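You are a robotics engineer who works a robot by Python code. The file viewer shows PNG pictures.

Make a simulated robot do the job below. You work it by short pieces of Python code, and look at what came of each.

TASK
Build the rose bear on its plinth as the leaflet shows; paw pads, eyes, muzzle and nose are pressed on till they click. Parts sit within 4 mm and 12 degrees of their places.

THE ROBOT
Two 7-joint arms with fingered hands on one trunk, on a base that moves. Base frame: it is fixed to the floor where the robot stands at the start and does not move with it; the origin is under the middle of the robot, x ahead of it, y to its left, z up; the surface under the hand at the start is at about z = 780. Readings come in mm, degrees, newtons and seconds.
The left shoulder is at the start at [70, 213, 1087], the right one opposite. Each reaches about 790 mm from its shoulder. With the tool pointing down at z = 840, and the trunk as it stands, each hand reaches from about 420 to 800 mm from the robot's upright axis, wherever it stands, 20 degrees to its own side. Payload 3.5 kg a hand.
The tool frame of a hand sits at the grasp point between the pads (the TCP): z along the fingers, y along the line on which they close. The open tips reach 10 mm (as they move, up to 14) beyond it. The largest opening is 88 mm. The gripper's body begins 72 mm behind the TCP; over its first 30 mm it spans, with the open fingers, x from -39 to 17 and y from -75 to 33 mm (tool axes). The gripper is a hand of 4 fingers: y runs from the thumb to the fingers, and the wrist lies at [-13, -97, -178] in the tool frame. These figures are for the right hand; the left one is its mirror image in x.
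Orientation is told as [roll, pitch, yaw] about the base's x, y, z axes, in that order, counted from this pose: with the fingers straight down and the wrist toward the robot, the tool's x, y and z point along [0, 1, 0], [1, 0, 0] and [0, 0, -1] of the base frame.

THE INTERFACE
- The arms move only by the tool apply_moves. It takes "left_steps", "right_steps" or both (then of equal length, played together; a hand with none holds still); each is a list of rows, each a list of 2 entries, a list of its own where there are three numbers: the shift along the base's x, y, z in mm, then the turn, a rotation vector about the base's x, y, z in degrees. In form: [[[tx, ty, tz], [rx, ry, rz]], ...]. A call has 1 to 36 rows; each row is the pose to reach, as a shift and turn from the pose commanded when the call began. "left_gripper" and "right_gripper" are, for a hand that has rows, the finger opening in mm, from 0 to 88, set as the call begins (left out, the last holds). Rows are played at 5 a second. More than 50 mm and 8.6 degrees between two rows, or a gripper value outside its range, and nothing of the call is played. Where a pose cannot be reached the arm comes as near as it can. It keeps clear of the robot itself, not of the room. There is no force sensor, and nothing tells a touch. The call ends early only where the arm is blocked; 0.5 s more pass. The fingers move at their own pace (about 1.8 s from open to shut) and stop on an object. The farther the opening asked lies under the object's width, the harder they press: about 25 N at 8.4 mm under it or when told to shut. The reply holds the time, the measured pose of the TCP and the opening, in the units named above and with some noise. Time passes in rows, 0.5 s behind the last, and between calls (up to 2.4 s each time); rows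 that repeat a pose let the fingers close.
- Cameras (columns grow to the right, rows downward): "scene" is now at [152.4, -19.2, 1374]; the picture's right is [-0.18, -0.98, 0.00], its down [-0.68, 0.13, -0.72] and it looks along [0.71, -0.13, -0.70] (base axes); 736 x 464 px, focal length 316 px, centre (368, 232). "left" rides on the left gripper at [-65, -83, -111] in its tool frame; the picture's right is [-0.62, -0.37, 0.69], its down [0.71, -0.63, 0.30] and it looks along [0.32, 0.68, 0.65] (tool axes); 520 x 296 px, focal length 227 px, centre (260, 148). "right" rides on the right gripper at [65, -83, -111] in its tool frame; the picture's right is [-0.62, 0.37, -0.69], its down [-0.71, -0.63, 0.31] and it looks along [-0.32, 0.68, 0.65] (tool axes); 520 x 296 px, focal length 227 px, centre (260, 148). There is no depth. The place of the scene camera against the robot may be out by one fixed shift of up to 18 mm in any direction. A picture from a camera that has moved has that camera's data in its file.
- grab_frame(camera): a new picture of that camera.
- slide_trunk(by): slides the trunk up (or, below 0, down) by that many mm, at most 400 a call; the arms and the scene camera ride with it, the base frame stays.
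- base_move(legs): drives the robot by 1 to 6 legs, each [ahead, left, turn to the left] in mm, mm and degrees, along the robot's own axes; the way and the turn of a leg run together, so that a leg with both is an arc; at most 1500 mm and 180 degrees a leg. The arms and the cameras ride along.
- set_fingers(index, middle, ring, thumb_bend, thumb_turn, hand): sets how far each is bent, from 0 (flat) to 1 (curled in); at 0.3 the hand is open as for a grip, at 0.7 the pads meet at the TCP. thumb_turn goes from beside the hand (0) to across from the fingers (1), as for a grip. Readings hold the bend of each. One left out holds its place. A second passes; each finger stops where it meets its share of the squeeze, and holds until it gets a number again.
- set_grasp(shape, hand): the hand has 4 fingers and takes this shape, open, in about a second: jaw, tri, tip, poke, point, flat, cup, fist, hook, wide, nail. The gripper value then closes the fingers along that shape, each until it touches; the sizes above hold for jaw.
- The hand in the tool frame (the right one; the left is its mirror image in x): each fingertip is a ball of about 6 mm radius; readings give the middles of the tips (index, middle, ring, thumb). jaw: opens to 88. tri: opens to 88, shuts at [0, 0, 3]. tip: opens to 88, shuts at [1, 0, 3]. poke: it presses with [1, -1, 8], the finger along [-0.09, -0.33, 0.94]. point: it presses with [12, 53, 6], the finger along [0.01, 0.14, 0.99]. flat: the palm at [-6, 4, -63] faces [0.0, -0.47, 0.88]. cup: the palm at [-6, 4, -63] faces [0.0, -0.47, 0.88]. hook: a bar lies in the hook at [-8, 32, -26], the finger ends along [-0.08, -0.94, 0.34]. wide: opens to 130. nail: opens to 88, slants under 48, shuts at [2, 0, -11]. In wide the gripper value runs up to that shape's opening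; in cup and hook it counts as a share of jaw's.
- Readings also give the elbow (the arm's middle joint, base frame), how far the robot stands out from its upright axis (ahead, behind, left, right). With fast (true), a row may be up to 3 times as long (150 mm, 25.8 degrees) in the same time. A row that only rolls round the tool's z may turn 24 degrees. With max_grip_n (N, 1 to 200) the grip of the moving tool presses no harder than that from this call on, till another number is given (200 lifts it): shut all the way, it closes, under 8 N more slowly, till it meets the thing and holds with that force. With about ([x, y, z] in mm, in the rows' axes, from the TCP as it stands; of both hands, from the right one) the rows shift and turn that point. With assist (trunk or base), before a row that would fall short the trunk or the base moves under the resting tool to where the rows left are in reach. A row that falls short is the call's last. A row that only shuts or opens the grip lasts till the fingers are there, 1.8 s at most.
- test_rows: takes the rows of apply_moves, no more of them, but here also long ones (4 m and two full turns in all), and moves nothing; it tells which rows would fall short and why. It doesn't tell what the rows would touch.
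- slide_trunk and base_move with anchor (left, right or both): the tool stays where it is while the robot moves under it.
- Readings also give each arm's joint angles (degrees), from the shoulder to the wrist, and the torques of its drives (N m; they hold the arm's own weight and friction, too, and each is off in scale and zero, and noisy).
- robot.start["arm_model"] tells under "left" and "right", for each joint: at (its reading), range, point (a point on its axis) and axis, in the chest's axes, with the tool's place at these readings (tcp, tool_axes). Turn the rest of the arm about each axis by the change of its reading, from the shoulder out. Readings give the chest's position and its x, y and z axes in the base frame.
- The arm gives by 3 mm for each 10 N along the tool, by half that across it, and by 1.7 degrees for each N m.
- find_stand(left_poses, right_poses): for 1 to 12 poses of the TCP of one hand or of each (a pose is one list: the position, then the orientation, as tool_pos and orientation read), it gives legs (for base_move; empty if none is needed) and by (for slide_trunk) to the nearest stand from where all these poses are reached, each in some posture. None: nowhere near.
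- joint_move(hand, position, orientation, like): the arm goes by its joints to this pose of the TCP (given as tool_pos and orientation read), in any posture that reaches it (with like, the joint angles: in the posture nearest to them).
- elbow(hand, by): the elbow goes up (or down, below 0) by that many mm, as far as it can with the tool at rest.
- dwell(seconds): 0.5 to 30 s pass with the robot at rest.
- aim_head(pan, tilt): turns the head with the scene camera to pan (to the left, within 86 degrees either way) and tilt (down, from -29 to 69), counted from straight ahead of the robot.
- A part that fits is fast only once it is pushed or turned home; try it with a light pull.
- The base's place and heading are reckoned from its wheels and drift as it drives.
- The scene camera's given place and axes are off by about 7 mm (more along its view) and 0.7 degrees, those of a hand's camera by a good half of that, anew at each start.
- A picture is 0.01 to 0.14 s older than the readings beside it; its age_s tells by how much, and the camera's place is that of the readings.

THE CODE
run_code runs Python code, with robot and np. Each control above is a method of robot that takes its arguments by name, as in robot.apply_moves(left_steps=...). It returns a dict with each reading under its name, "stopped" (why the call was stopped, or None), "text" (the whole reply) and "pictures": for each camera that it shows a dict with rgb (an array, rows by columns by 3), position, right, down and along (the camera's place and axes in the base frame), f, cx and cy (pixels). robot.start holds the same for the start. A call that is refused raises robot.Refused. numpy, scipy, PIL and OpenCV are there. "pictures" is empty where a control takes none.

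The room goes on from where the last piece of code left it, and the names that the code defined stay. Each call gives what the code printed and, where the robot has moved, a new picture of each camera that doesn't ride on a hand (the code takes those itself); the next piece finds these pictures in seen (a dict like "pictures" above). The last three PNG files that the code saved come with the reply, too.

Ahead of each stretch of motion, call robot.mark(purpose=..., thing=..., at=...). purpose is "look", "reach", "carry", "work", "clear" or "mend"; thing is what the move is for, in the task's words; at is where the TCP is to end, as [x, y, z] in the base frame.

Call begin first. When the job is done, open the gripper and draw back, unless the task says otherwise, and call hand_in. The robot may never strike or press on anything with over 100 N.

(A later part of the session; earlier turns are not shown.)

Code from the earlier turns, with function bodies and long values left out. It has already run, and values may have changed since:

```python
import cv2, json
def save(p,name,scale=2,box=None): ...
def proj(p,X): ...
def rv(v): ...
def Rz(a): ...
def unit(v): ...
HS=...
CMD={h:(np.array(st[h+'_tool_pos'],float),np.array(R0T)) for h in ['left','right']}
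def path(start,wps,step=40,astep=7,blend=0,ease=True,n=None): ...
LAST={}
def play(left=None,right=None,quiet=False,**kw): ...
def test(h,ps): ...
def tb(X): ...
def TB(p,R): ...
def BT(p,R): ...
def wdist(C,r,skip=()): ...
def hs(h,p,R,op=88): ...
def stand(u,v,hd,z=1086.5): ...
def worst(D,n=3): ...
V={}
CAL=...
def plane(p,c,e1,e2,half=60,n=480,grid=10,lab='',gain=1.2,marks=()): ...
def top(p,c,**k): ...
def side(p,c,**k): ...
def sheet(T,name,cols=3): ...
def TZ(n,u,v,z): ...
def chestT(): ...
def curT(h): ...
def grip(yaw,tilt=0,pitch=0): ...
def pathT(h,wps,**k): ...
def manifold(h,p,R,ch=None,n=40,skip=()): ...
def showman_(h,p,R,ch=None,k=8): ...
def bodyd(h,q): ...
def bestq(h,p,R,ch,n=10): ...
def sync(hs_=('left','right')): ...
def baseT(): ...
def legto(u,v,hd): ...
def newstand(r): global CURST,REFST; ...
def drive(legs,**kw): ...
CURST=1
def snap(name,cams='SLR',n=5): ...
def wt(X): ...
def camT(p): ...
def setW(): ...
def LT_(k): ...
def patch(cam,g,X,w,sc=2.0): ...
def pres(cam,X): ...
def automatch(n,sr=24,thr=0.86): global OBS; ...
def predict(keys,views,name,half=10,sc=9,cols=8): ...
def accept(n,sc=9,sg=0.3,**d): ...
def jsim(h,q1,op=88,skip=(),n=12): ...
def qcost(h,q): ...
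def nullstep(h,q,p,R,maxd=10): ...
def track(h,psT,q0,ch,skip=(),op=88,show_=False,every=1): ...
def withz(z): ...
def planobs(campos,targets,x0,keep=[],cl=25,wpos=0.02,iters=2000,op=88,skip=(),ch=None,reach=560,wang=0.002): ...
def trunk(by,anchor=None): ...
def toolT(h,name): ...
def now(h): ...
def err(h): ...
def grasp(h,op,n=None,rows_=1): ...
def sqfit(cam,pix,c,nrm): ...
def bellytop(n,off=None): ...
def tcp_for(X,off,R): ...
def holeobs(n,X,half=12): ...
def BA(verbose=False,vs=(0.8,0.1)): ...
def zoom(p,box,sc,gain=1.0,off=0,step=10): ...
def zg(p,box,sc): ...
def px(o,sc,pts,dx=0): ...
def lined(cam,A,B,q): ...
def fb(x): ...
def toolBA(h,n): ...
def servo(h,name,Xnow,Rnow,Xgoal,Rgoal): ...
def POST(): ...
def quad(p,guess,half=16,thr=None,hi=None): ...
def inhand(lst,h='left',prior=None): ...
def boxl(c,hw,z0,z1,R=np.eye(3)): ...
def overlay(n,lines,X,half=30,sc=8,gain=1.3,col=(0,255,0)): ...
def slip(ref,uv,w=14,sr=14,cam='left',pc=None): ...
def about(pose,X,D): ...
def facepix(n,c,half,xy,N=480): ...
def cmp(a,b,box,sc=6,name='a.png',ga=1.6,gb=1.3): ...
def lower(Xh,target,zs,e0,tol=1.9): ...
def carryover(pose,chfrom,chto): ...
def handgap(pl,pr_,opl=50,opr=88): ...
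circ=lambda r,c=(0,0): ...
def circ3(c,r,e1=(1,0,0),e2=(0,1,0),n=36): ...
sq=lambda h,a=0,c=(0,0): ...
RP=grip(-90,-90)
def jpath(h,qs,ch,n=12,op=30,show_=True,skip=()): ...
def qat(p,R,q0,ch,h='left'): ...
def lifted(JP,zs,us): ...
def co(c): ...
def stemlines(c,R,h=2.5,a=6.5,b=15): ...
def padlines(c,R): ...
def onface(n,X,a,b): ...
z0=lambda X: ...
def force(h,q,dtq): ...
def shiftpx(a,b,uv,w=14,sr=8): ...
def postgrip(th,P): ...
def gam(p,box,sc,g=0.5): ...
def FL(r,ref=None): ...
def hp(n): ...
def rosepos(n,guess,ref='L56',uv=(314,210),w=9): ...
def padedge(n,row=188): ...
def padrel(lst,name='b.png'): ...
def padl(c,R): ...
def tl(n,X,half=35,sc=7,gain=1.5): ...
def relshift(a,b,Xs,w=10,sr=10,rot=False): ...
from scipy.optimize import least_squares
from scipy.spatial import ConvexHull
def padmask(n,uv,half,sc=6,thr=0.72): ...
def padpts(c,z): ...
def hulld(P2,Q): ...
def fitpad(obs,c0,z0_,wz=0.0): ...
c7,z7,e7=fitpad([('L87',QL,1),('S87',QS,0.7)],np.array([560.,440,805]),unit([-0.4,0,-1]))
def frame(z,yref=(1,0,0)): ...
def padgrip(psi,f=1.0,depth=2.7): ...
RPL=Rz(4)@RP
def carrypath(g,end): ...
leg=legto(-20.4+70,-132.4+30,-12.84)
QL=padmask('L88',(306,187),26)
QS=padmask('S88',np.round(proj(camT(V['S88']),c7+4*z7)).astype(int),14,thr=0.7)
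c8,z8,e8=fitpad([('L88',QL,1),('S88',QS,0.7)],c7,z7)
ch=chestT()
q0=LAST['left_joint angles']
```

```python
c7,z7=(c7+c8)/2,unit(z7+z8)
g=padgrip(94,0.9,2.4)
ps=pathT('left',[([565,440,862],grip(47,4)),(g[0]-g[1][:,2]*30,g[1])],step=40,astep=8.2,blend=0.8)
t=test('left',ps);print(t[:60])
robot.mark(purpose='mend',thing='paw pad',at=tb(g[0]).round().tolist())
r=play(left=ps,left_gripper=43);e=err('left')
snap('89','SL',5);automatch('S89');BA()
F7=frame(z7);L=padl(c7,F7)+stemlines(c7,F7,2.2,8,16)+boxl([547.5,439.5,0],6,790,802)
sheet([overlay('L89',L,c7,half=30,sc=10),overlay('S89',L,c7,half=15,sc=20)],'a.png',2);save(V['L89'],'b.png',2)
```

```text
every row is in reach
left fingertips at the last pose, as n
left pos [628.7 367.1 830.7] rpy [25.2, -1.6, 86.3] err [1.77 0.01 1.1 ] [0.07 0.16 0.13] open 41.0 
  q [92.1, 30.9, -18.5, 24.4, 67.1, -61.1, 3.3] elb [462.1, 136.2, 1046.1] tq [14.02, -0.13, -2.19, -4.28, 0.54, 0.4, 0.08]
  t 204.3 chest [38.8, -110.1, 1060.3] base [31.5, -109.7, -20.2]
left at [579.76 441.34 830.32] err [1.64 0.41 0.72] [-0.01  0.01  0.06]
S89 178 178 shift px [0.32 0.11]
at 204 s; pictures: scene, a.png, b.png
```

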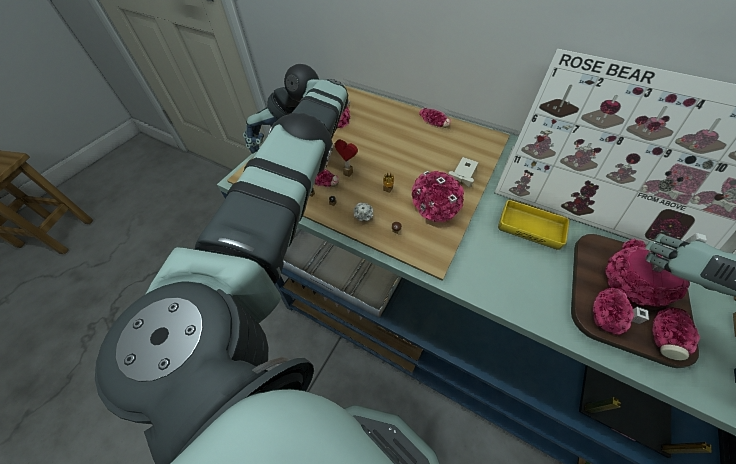

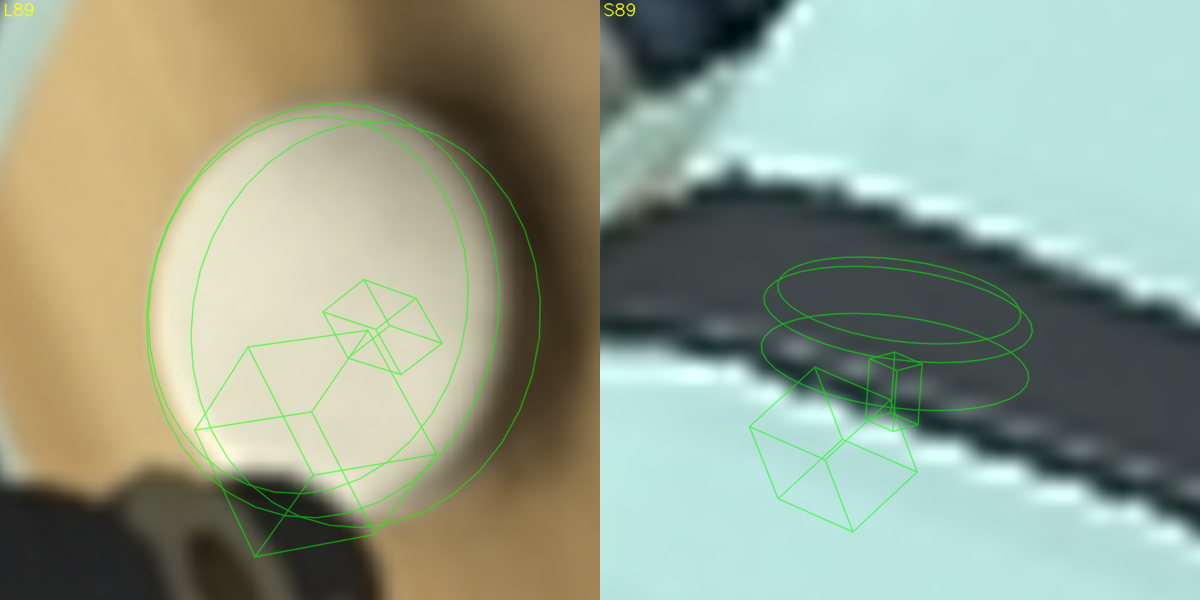

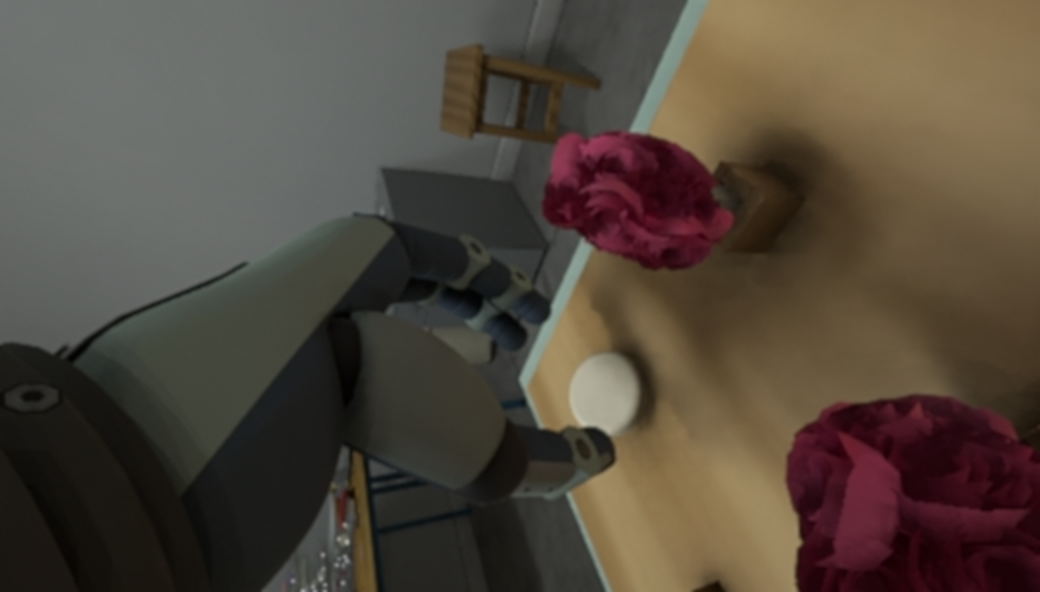

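```python
tgt=g[0]-np.array([1.3,0.3,0.5]);pc,Rc=curT('left')
r=play(left=[TB(pc+(tgt-pc)*s,Rc) for s in (0.35,0.7,0.92,1)],quiet=True);err('left');snap('90','L',5);print(g[0],r['left_fingertips'],r['left_joint angles'])
p,R=toolBA('left','L90');print('pad in tool',R.T@(c7-p),R.T@z7)
sheet([overlay('L90',L[:108],c7,half=35,sc=7),tl('L90',[0.9,0.9,0]),tl('L39',[0.9,0.9,0])],'a.png',3);save(V['L90'],'b.png',2)
```

```text
left at [566.5  441.44 802.56] err [2.4  0.8  0.63] [ 0.04 -0.   -0.06]
[565.39 440.94 802.43] [[-7.7, 26.4, 3.3], [7.4, 27.1, 2.9], [20.6, -6.1, -46.7], [-0.2, -28.2, 2.9]] [94.9, 33.4, -6.2, 32.1, 70.3, -46.4, 4.2]
pad in tool [ 1.52  0.15 -1.81] [0.05 0.   1.  ]
at 206 s; pictures: scene, a.png, b.png
```

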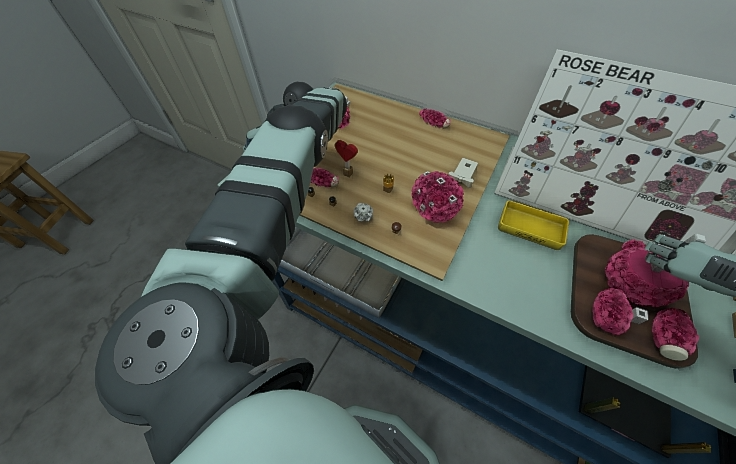

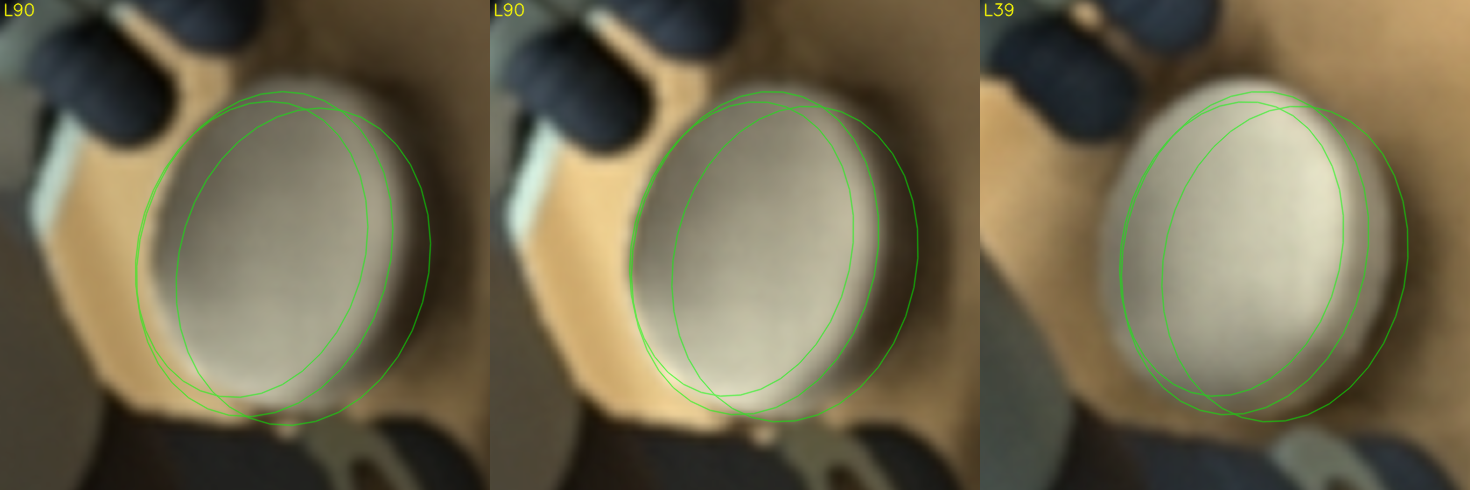

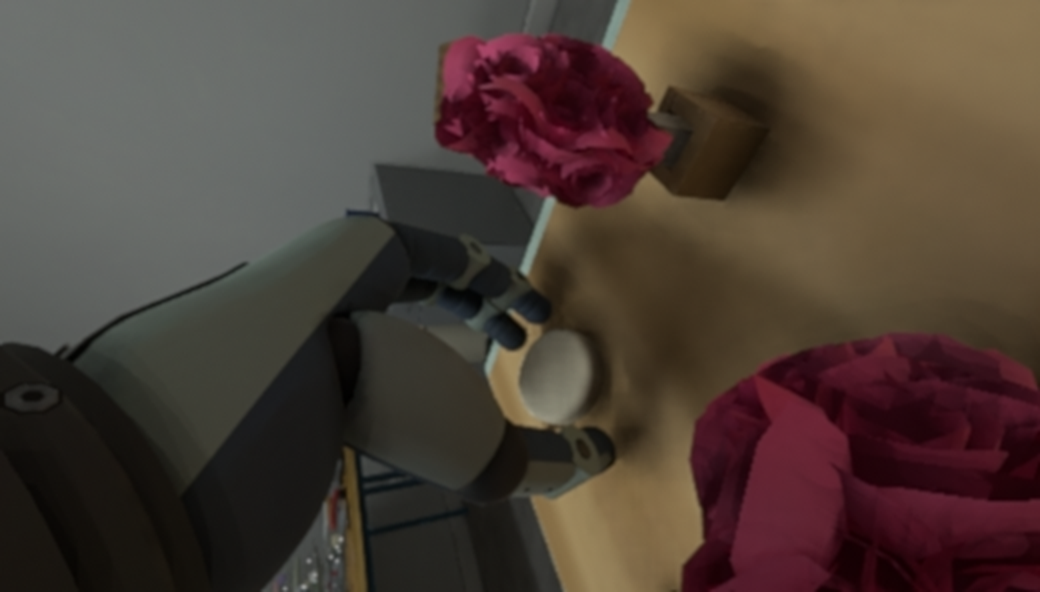

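```python
T=[]
for n in ('L88','L89','L90'):
    T.append(top(V[n],[648,439,790],half=30,n=420,grid=5,gain=1.8))
for n in ('L88','L89','L90'):
    T.append(top(V[n],[495,490,790],half=45,n=420,grid=10,gain=1.3))
sheet(T,'a.png',3)
tq=np.array(LAST['left_joint torques']);print(tq)
sheet([np.clip(gam(V[n],b,9,0.6).astype(int)*1.0,0,255).astype(np.uint8) for n,b in (('L89',(270,165,340,230)),('L90',(245,155,315,220)))],'b.png',2)
```

```text
[12.88 -0.71 -1.69 -4.95  0.61  0.31  0.09]
at 206 s; pictures: a.png, b.png
```

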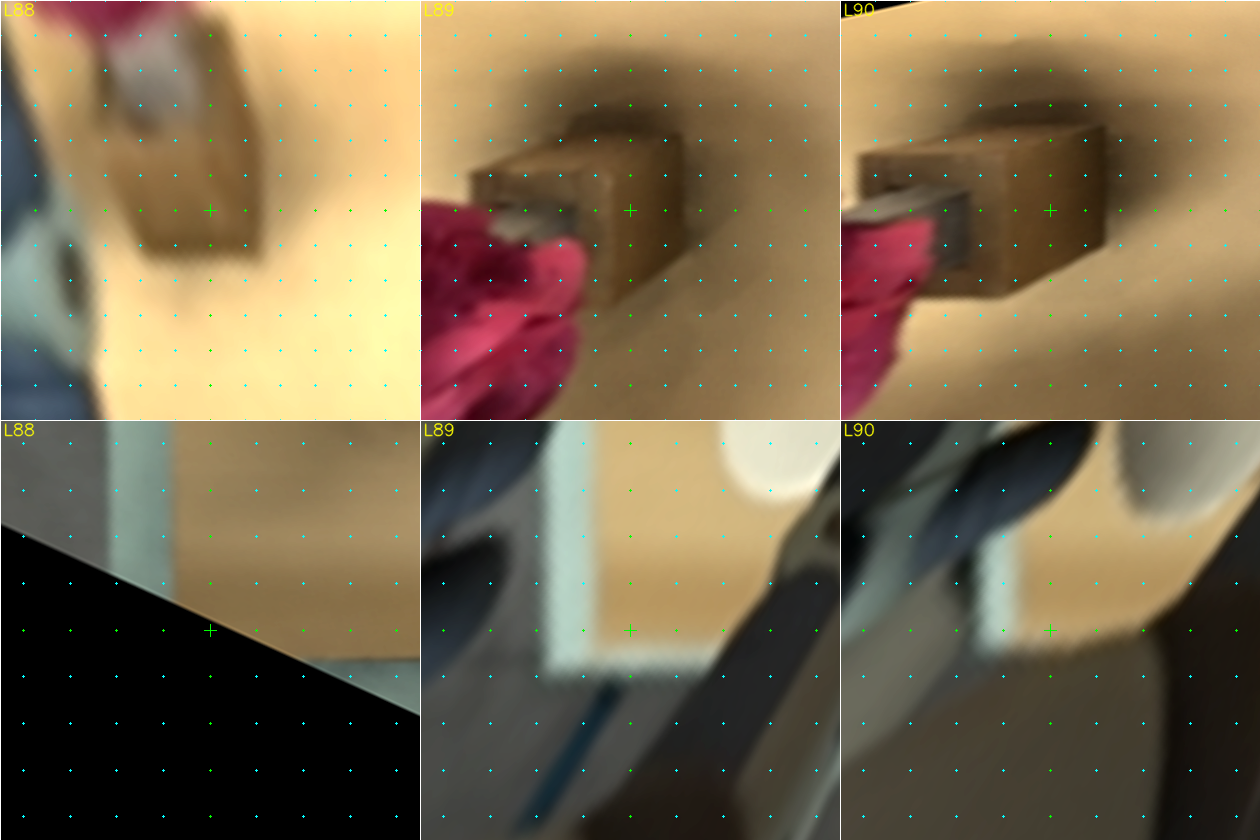

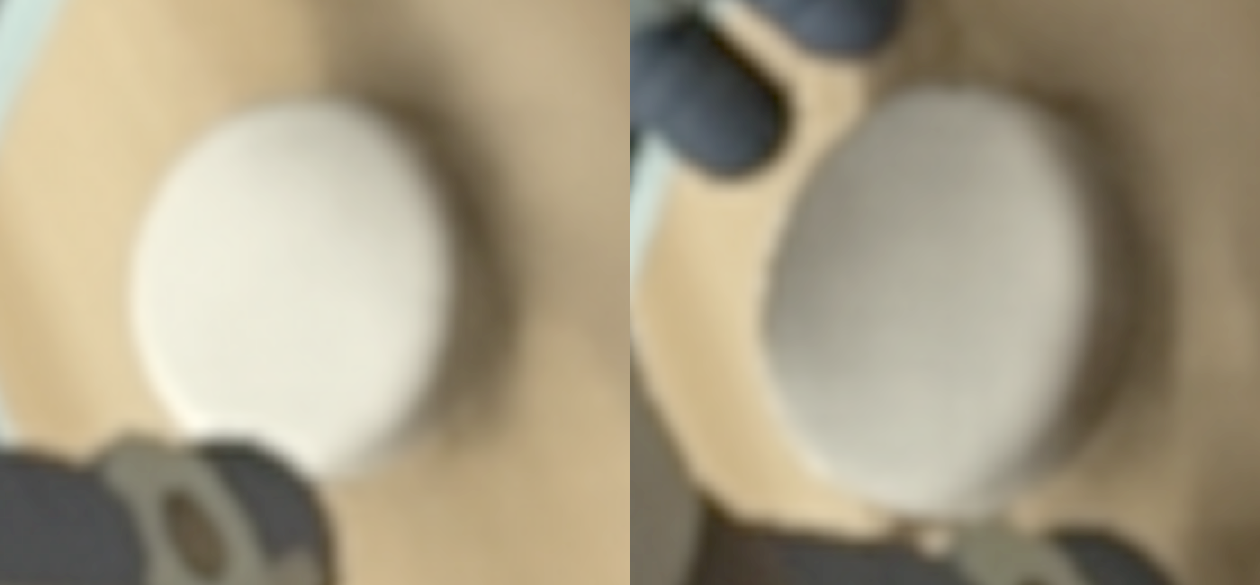

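```python
pc,Rc=curT('left');pc=pc+[0.3,0,-1.3]
r=play(left=[TB(pc,Rc)]*4,left_gripper=15,max_grip_n=20,quiet=True);print(r['left_fingertips'],r['left_opening'],r['left_joint torques'])
err('left');snap('91','L',4)
sheet([tl('L91',[0.9,0.9,0],gain=1.9),tl('L40',[0.9,0.9,0]),tl('L85',[0.9,0.9,0])],'a.png',3)
```

```text
[[-8.5, 19.0, 2.9], [8.1, 18.1, 2.9], [21.7, -4.9, -54.4], [0.9, -17.3, 1.8]] 23.8 [13.2, -0.24, -1.49, -4.21, 0.65, 0.35, 0.09]
left at [563.82 440.6  801.32] err [-0.58 -0.03  0.69] [ 0.06 -0.03 -0.  ]
at 208 s; pictures: scene, a.png
```

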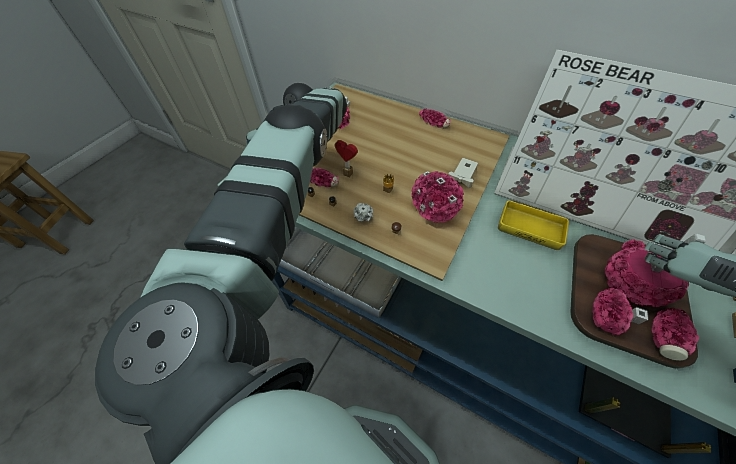

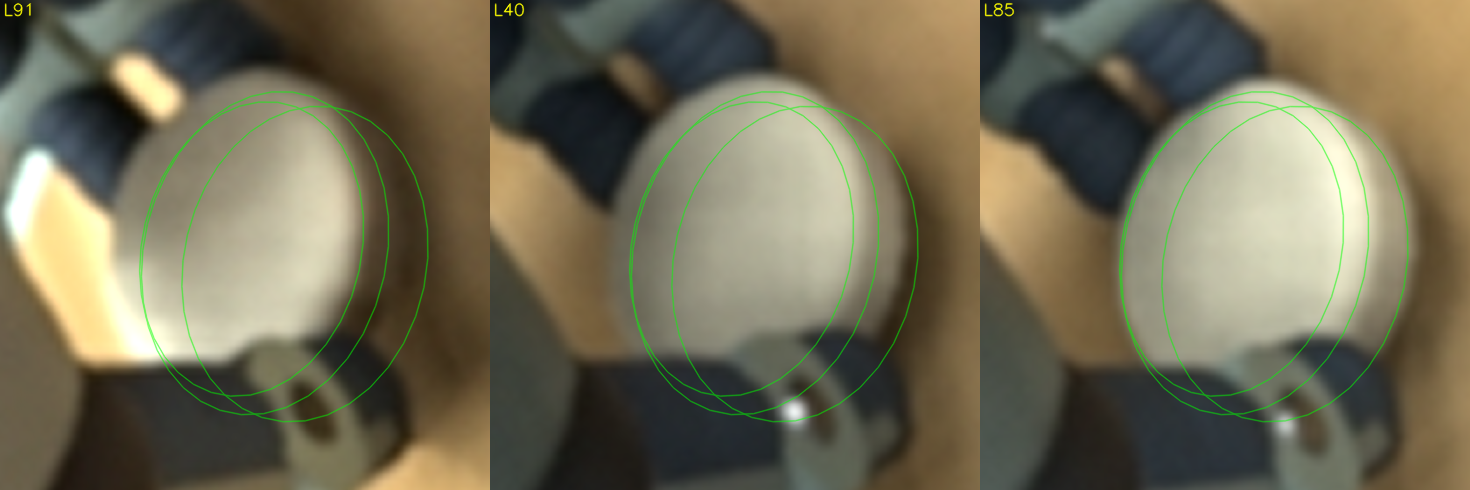

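```python
robot.mark(purpose='carry',thing='paw pad',at=tb(pc+[0,0,40]).round().tolist())
r=play(left=[TB(pc+d,Rc) for d in ([0.5,0,5],[1,0,14],[0,-2,28],[-2,-6,42])],quiet=True);err('left');print(r['left_fingertips'],r['left_joint angles'])
snap('92','L',4)
sheet([tl('L92',[0.9,0.9,0],gain=1.6),tl('L91',[0.9,0.9,0],gain=1.9),tl('L41',[0.9,0.9,0])],'a.png',3)
ch=chestT();q0=r['left_joint angles']
T=[top(V[n],[600,-374,797.5],half=140,n=700,grid=20,gain=1.5) for n in ('S80','S88')];sheet(T,'b.png',2)
HLg=np.array([531.5,-336,817.])
sheet([plane(V[n],HLg,[0,-1,0],[0,0,1],half=25,n=450,grid=5,gain=2.0) for n in ('S80','S88','S89')],'c.png',3)
```

```text
left at [562.15 435.   843.06] err [-0.24  0.36  0.43] [0.03 0.06 0.02]
[[-8.5, 19.0, 2.9], [8.1, 18.1, 2.9], [20.3, -3.6, -55.0], [0.9, -17.3, 1.8]] [107.0, 32.0, -11.3, 44.1, 69.6, -44.6, 6.2]
at 209 s; pictures: scene, a.png, b.png, c.png
```

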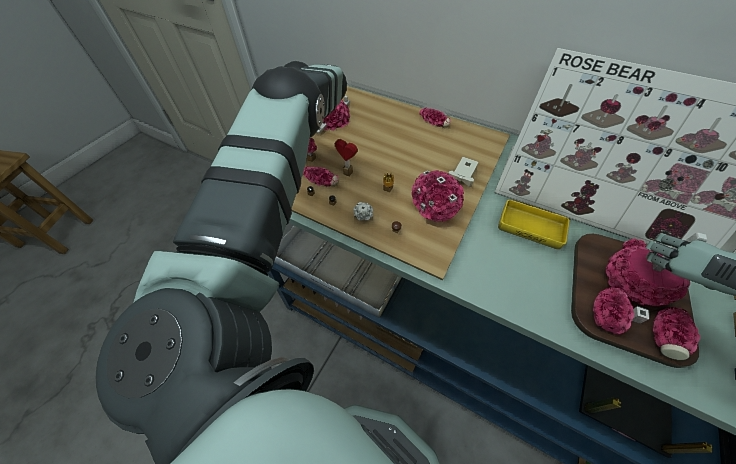

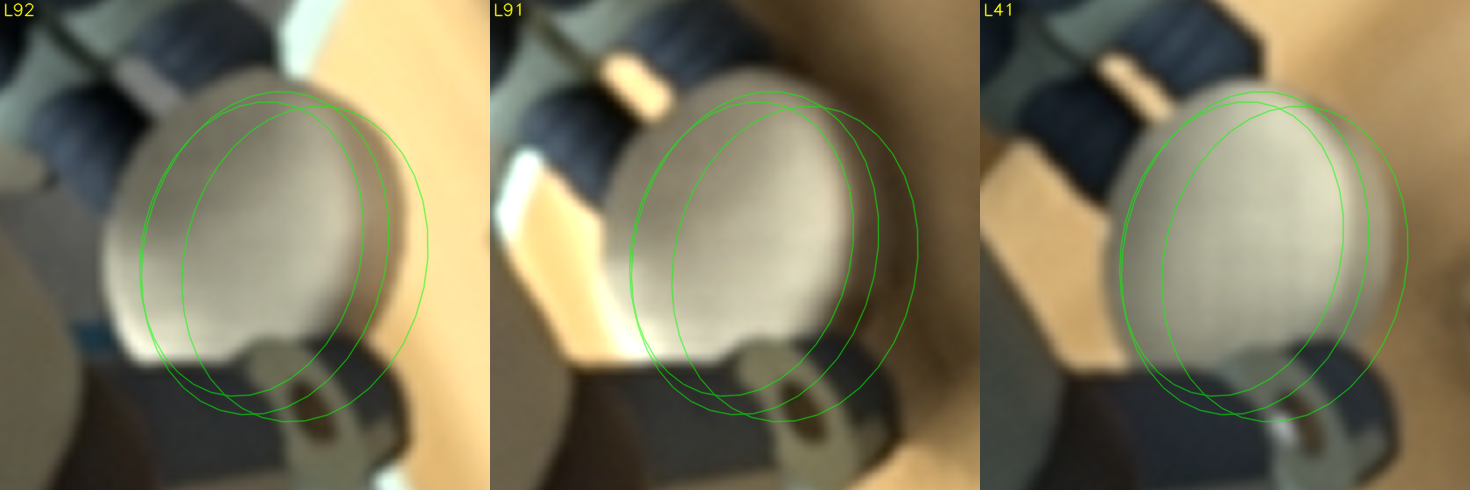

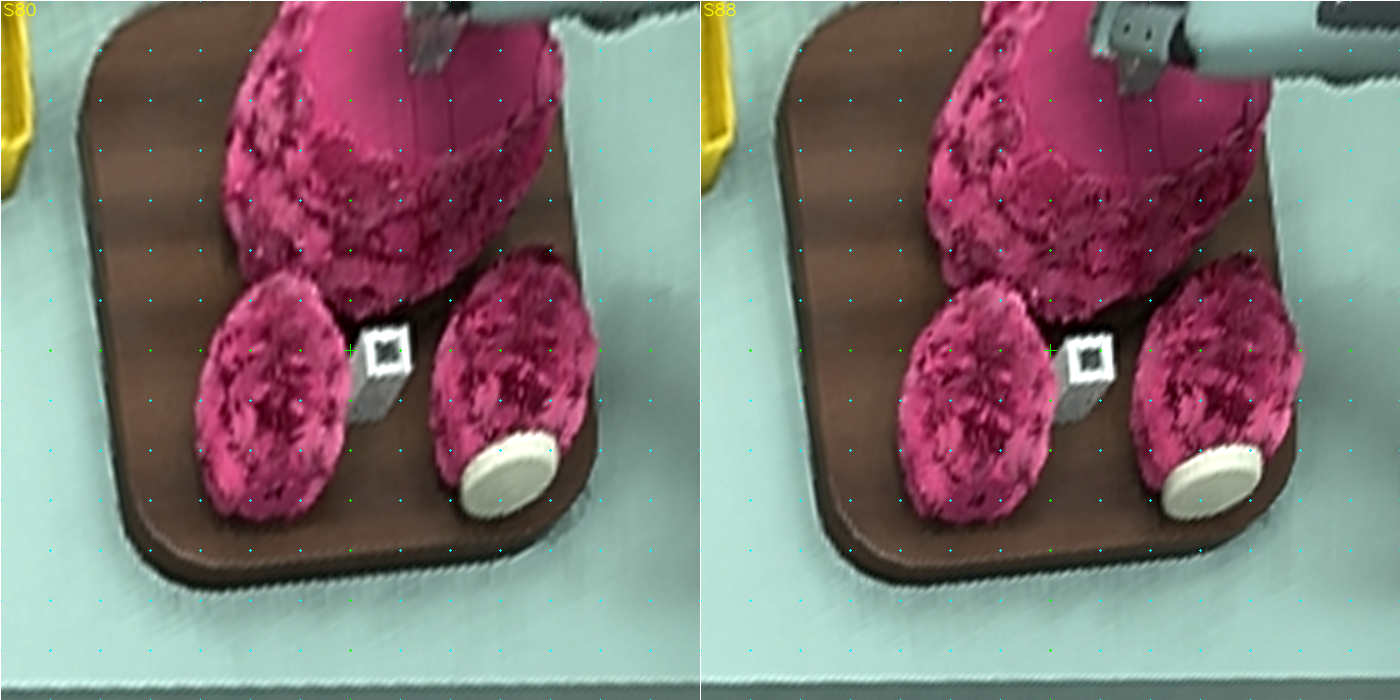

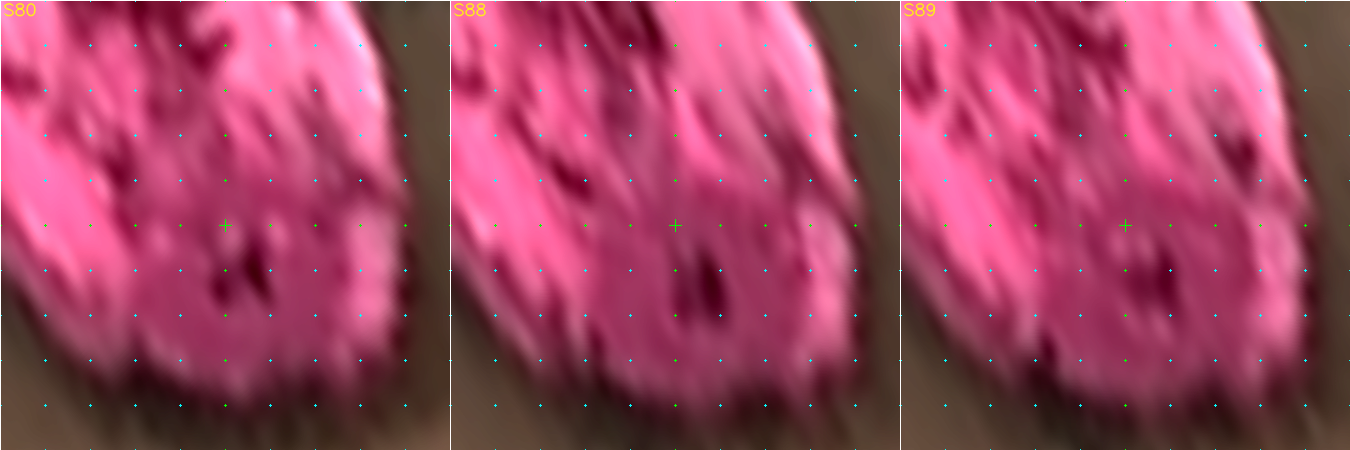

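```python
def edgefit(n,x0,excl=(35,150),it=3,show_=None,prior=(0.6,0.6,10)):
    """pad pose in the tool frame from edge points found across the model outline"""
    p,R=toolBA('left',n);cam=camT(V[n]);img=np.log(cv2.GaussianBlur(V[n]['rgb'].astype(np.float32),(0,0),0.6)+12);x=np.array(x0,float)
    def P2(x): return proj(cam,padpts(p+R@x[:3],R@rv([x[3],x[4],0])[:,2]))
    for k in range(it):
        P=P2(x);H=P[ConvexHull(P).vertices];c_=H.mean(0);Q=[]
        eq=ConvexHull(P).equations
        for a in np.arange(0,360,5):
            if excl[0]<a<excl[1]: continue
            d=np.array([np.cos(np.radians(a)),np.sin(np.radians(a))]);den=eq[:,:2]@d;tt=np.where(den>1e-6,-(eq[:,:2]@c_+eq[:,2])/np.maximum(den,1e-6),1e9).min()
            s=tt+np.linspace(-3,3,49)/(1+k*0.4);uv=(c_+np.outer(s,d)-0.5).astype(np.float32)
            val=cv2.remap(img,uv[None,:,0],uv[None,:,1],cv2.INTER_CUBIC)[0];val=np.exp(val);gr=np.linalg.norm(np.gradient(val,axis=0),axis=1);j=np.argmax(gr)
            if 2<j<46: Q.append(c_+s[j]*d)
        Q=np.array(Q)
        x=least_squares(lambda y:np.r_[hulld(P2(y),Q),(y[:3]-x0[:3])/np.array(prior)*0.5],x,loss='soft_l1',f_scale=0.25,diff_step=None,x_scale=1.0,jac='3-point').x
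    c_=p+R@x[:3];F=R@rv([x[3],x[4],0]);t=overlay(n,padl(c_,F)+stemlines(c_,F,2.2,8,16),p,half=35,sc=7,gain=1.6)
    u,v=proj(cam,p)
    for q in Q: cv2.circle(t,tuple(((q-[u-35,v-35])*7).astype(int)),1,(255,0,0),1)
    print(n,x.round(1),np.abs(hulld(P2(x),Q)).mean().round(2));return x,t
o=[edgefit(n,x0) for n,x0 in (('L92',[0.8,0.8,-4.5,0,0]),('L41',[0.8,0.8,-2,0,0]),('L43',[0.8,0.8,-1.5,0,0]),('L65',[0.8,1.5,-2,0,0]))]
sheet([t for x,t in o],'a.png',4)
```

```text
L92 [-0.7  1.  -5.5  1.6  4.7] 0.26
L41 [ 1.1  0.9 -2.5 -0.8 -2.2] 0.38
L43 [ 1.   1.1 -1.4 -2.4 -2.8] 0.44
L65 [ 0.7  3.9 -0.4 -1.9  3.2] 0.4
at 209 s; pictures: a.png
```

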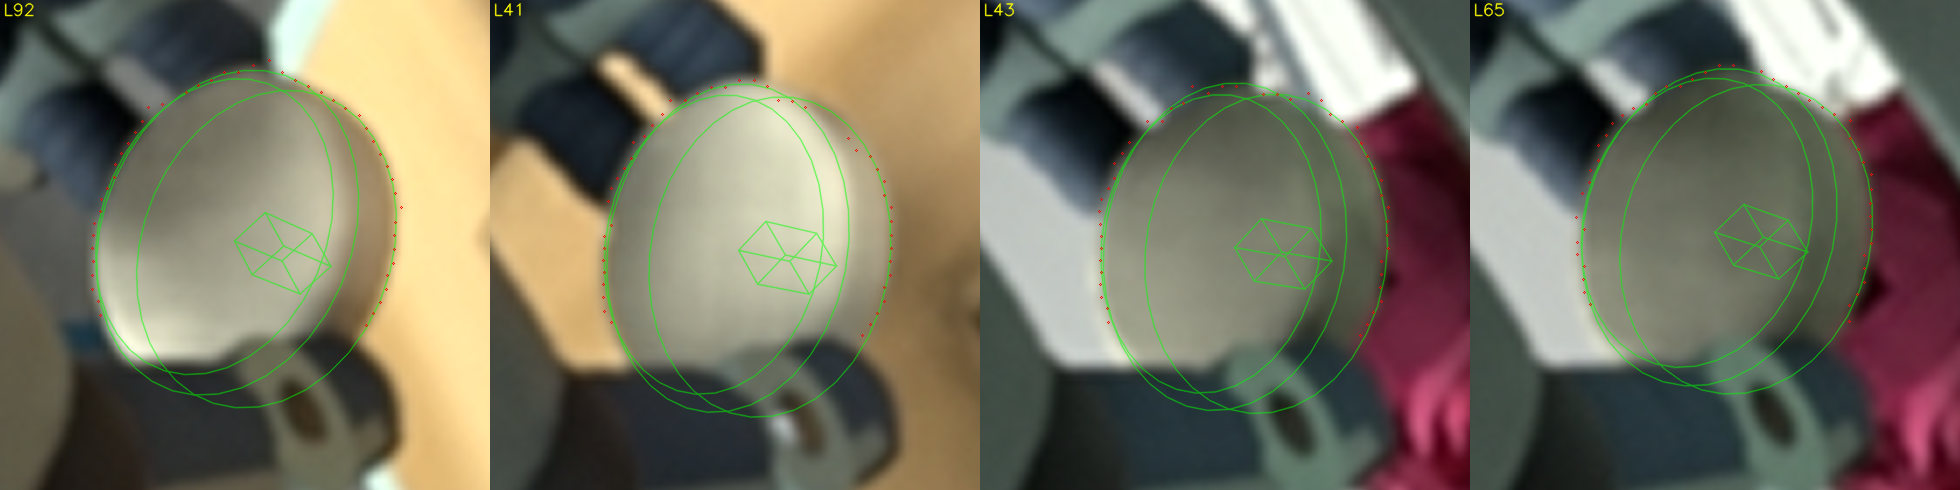

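```python
Ft=rv([2.4,6,0]);tipT=np.array([0.6,0.6,10.4])
Rv=frame(np.array([0,0,-1.]),(np.cos(np.radians(94)),np.sin(np.radians(94)),0))@Ft.T
Hh=np.array([548.6,439.8,802.3])
tgt=Hh+[0,0,22]-Rv@tipT
ps=pathT('left',[(tgt,Rv)],step=20,astep=6.5);print(len(ps),test('left',ps)[:50])
robot.mark(purpose='mend',thing='paw pad',at=tb(tgt-[0,0,29]).round().tolist())
r=play(left=ps,quiet=True);e=err('left');snap('93','SL',5);automatch('S93');BA()
x,t=edgefit('L93',[0.3,0.8,-5,0,3])
sheet([cv2.resize(t,(450,450))]+[top(V[n],Hh,half=15,n=450,grid=5,gain=1.6,marks=[(sq(2.85),(255,0,0)),(sq(6),(255,0,0))]) for n in ('L93','L92','L86')],'a.png',4)
```

```text
7 every row is in reach
left fingertips at the last 
left at [548.93 438.7  834.62] err [ 0.74 -0.04 -0.05] [-0.11  0.48  0.05]
S93 178 178 shift px [0.33 0.  ]
L93 [ 0.2  2.2 -3.2 -0.   4.4] 0.34
at 212 s; pictures: scene, a.png
```

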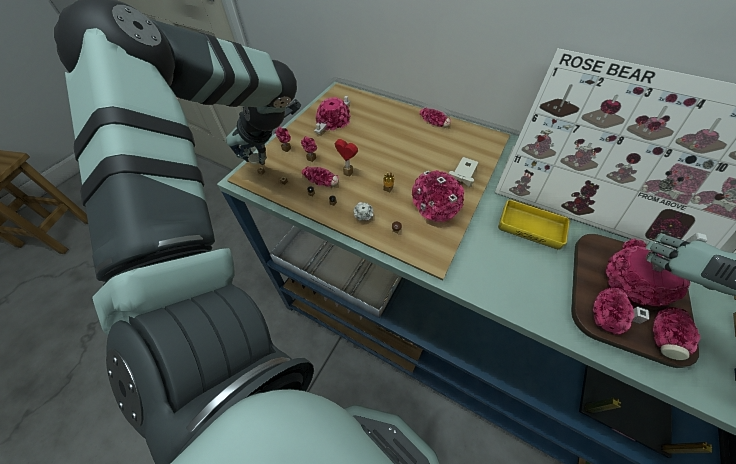

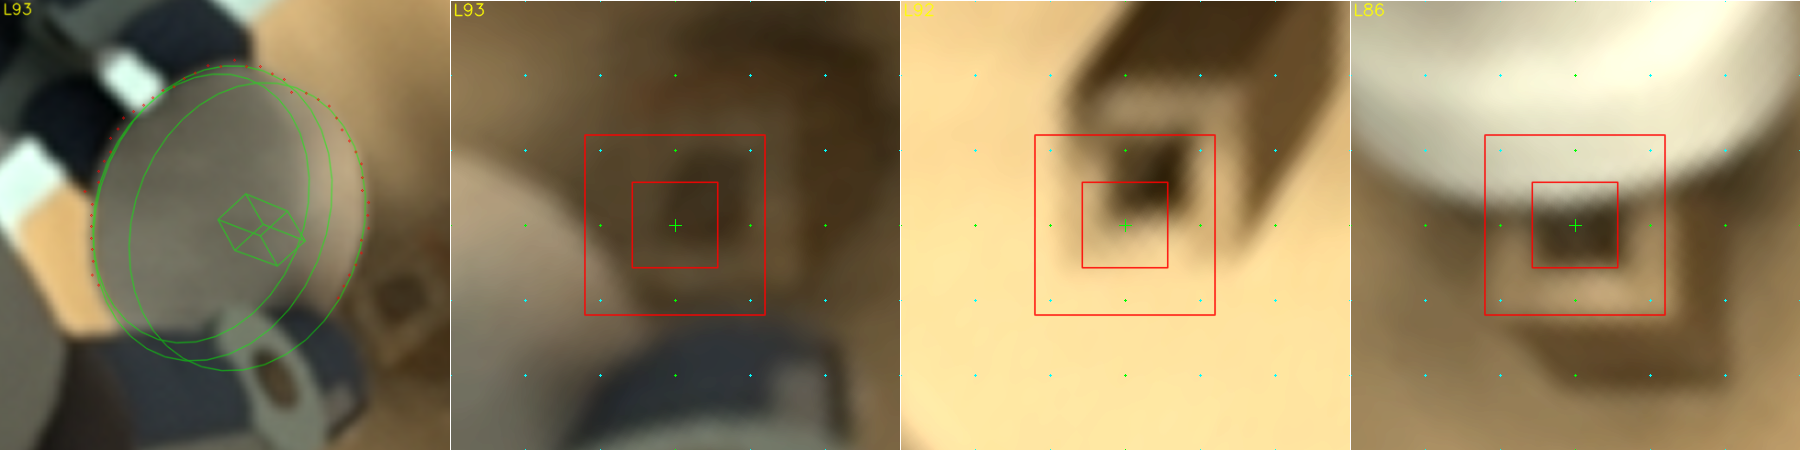

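```python
p,R=toolBA('left','L93');tipT=np.array([1.0,1.2,11.5]);tip=p+R@tipT;Hh=np.array([549.6,438.6,800.5]);print(tip)
pc,Rc=curT('left');d=Hh-tip;tq0=np.array(r['left_joint torques'])
r=play(left=[TB(pc+[d[0]*s,d[1]*s,d[2]+z],Rc) for s,z in ((0.7,12),(1,4),(1,0),(1,-2.5),(1,-4.5))],quiet=True);err('left');FL(r,tq0);snap('94','L',3)
print(shiftpx('L93','L94',(262,188),w=9));PH=pc+d
sheet([tl(n,[0.9,0.9,0],gain=2) for n in ('L93','L94')],'a.png',2)
```

```text
[548.86 440.32 823.14]
left at [549.57 437.37 808.93] err [0.7  0.41 1.39] [0.16 0.11 0.16]
   F [-0.4  0.1 -1.6]
(array([-0.11,  0.42], dtype=float32), 0.94)
at 213 s; pictures: scene, a.png
```

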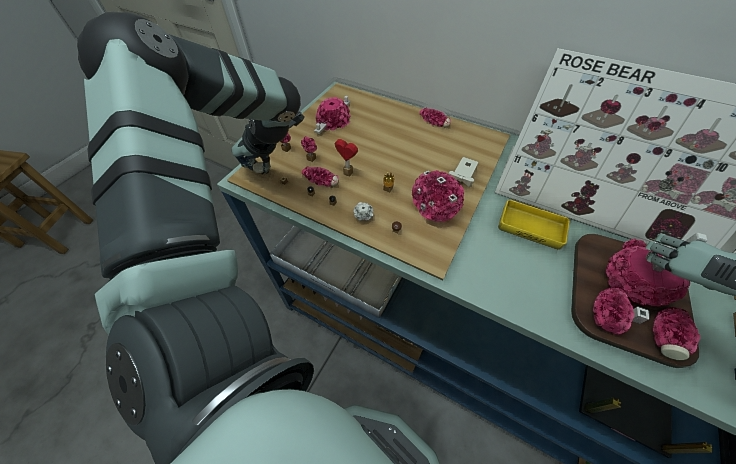

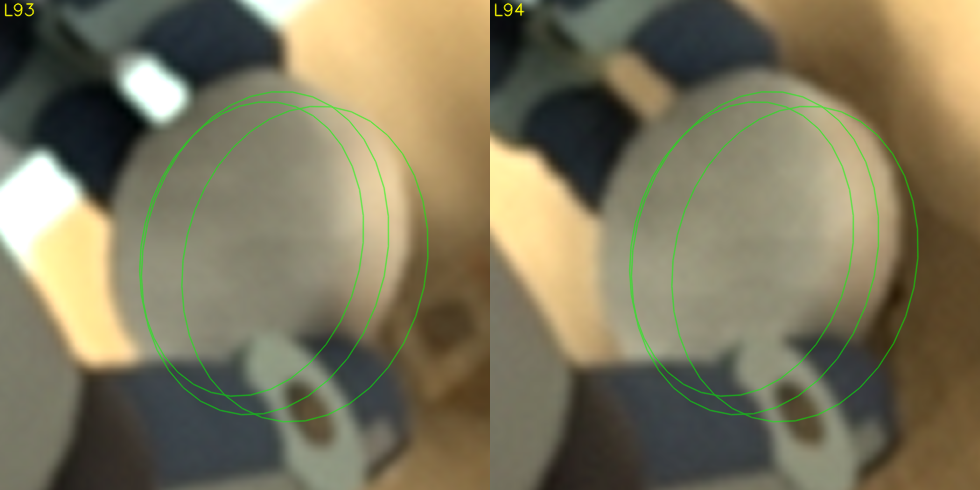

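```python
r=play(left=[TB(PH+[0,0,z],Rc) for z in (-6.5,-8)],quiet=True);e=err('left');FL(r,tq0)
R90=grip(90);e=np.array([0.7,0.3,0.6])
G2=np.array([549.6,438.6,810.4])-R90@[0.6,1.0,-2.3]-e
ps=pathT('left',[(G2,R90)],n=3,ease=False)
r=play(left=[CMD['left']]*2+ps,left_gripper=38,quiet=True);err('left');snap('95','L',4)
x,t=edgefit('L95',[0.6,1.0,-2.3,0,0],excl=(400,400))
sheet([t,tl('L95',[0.9,0.9,0]),tl('L39',[0.9,0.9,0])],'a.png',3)
```

```text
left at [548.94 437.52 804.82] err [0.07 0.55 0.78] [0.15 0.02 0.08]
   F [-1.3 -0.7 -1.6]
left at [551.08 439.47 806.27] err [ 1.58  2.17 -1.23] [-0.14  0.15 -0.17]
L95 [-0.8 -0.1 -3.2  1.4  0. ] 0.46
at 216 s; pictures: scene, a.png
```

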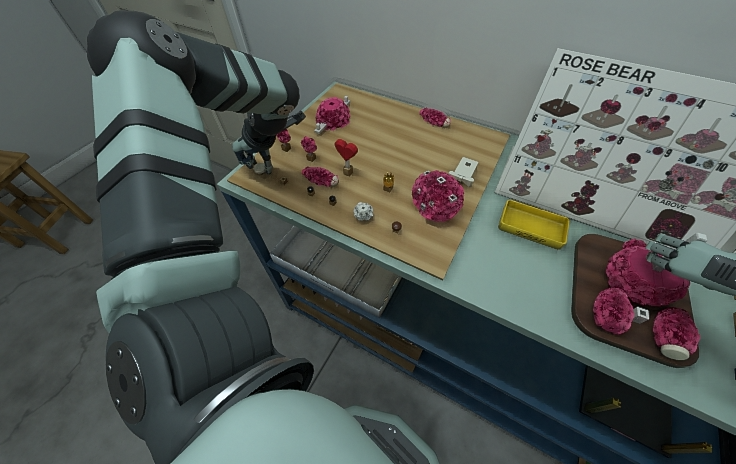

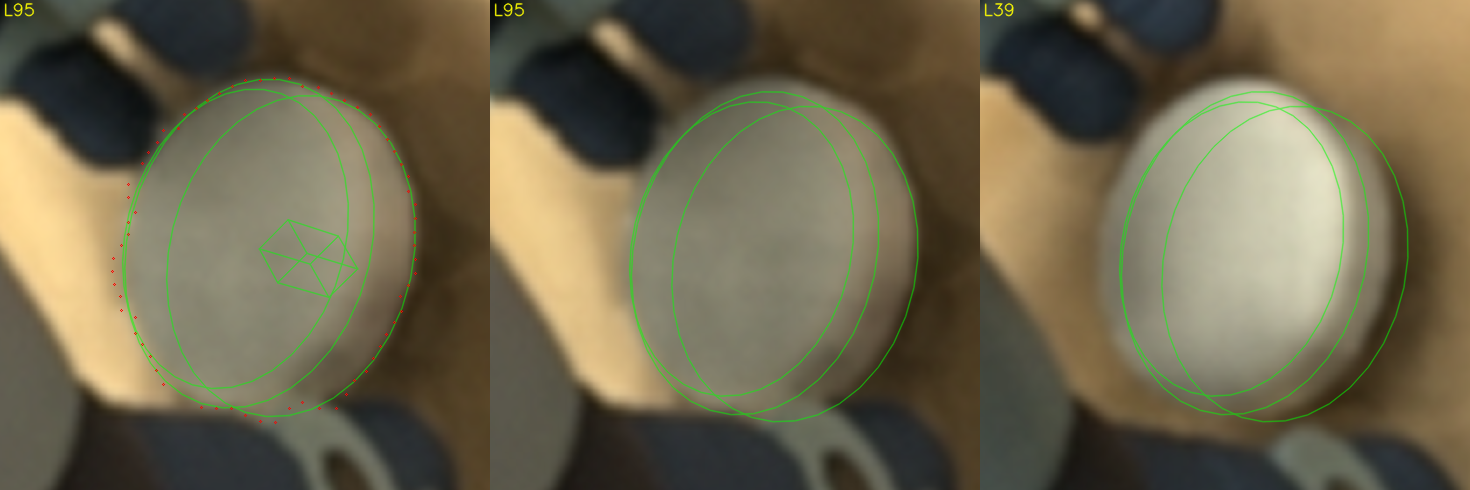

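```python
G2=G2+[0.3,0,-1.3]
r=play(left=[TB(G2,R90)]*3,left_gripper=15,max_grip_n=20,quiet=True);print(r['left_fingertips'],r['left_opening'])
err('left');snap('96','L',4)
sheet([tl('L96',[0.9,0.9,0],gain=1.9),tl('L40',[0.9,0.9,0]),tl('L85',[0.9,0.9,0]),tl('L94',[0.9,0.9,0],gain=1.9)],'a.png',4)
```

```text
[[-6.7, 17.5, 3.8], [6.7, 18.6, 2.7], [21.1, -5.4, -48.3], [0.0, -19.4, 2.4]] 23.6
left at [550.43 438.23 806.48] err [0.63 0.93 0.28] [-0.22  0.   -0.13]
at 217 s; pictures: scene, a.png
```

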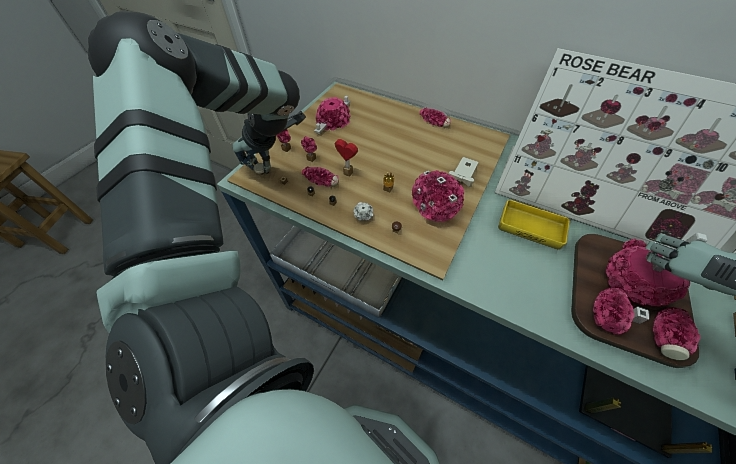

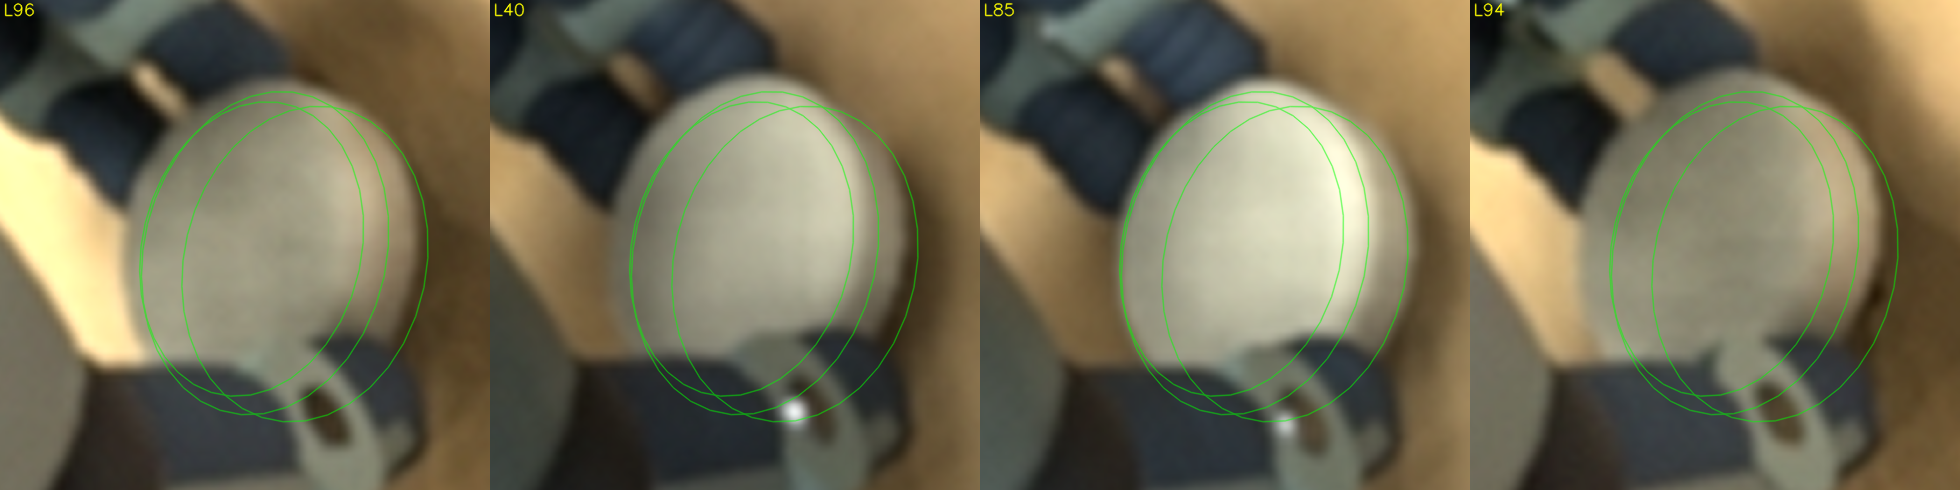

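```python
robot.mark(purpose='carry',thing='paw pad',at=tb([490,-339,817]).round().tolist())
r=play(left=[TB(G2+[0,0,z],R90) for z in (4,11,24,42)],quiet=True);err('left');print(r['left_fingertips'],r['left_joint angles']);snap('97','L',4)
x97,t=edgefit('L97',[0.8,0.8,-2,0,0]);sheet([t,tl('L97',[0.9,0.9,0]),tl('L41',[0.9,0.9,0])],'a.png',3)
ch=chestT();q0=r['left_joint angles']
RPL=Rz(7)@RP;axL=RPL[:,2];HL=np.array([525.7,-334.8,817.5])
end=HL-axL*48-RPL@[0.8,0.8,0]
for nm,w in dict(A=[([575,330,915],grip(50)),([610,150,945],grip(0)),([620,-20,945],grip(-50,-5)),([555,-200,915],grip(-83,-42)),([470,-310,842],grip(-83,-84))],
 B=[([575,330,915],grip(45)),([620,150,945],grip(-10)),([630,-20,945],grip(-60,0)),([560,-220,915],grip(-88,-35)),([475,-320,845],grip(-85,-80))],
 C=[([575,330,915],grip(50)),([620,150,945],grip(0,0,8)),([630,-20,945],grip(-50,-5,20)),([560,-220,915],grip(-78,-42,20)),([475,-320,845],grip(-83,-82,3))]).items():
    ps=pathT('left',w+[(end,RPL)],step=48,astep=8.2,blend=1.0);more=[TB(end+axL*s,RPL) for s in (20,45,58)]
    print(nm,len(ps),track('left',[BT(*p) for p in ps+more],q0,ch,op=30,skip=('legL','legR','plinth')),test('left',(ps+more)[-36:] if len(ps)<=33 else ps[::2]+more)[:260])
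```

```text
left at [548.11 438.71 847.57] err [-1.69  1.41 -0.63] [-0.17  0.1  -0.16]
[[-8.1, 17.7, 4.0], [7.7, 17.9, 2.5], [21.0, -4.5, -54.8], [1.4, -18.8, 3.8]] [146.4, 51.2, -6.8, 84.9, 63.9, -2.6, 26.2]
L97 [ 0.8  1.  -2.5  0.8  0.9] 0.41
A 31 (array([  91.45,  -16.27,   46.11,   90.33,   16.67,   88.69, -119.1 ]), array([-13.,   1.,  12.,  82.,  88.])) left hand would fall short: row 27, 28, 29, 30, 31, 32, 33, 34 (row 27: the arm would meet the robot's body; short by 5.0 mm and 1.0 degrees; another posture of the arm reaches the last pose; with assist the robot looks for a place from which the rows are in r
B 32 (array([  91.46,  -16.25,   46.03,   90.35,   16.26,   88.69, -119.44]), array([-5.,  1., 12., 82., 93.])) left hand would fall short: row 29, 30, 31, 32, 33, 34, 35 (row 29: the arm would meet the robot's body; short by 10.0 mm and 3.0 degrees; another posture of the arm reaches the last pose; with assist the robot looks for a place from which the rows are in reac
C 30 (array([  91.62,  -15.84,   43.89,   90.78,    5.56,   88.76, -127.96]), array([-0.,  5., 12., 82., 94.])) every row is in reach
left fingertips at the last pose, as now bent (base frame): [[493.0, -412.0, 809.0], [492.0, -412.0, 825.0], [434.0, -389.0, 838.0], [492.0, -375.0, 818.0]]
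at 218 s; pictures: scene, a.png
```

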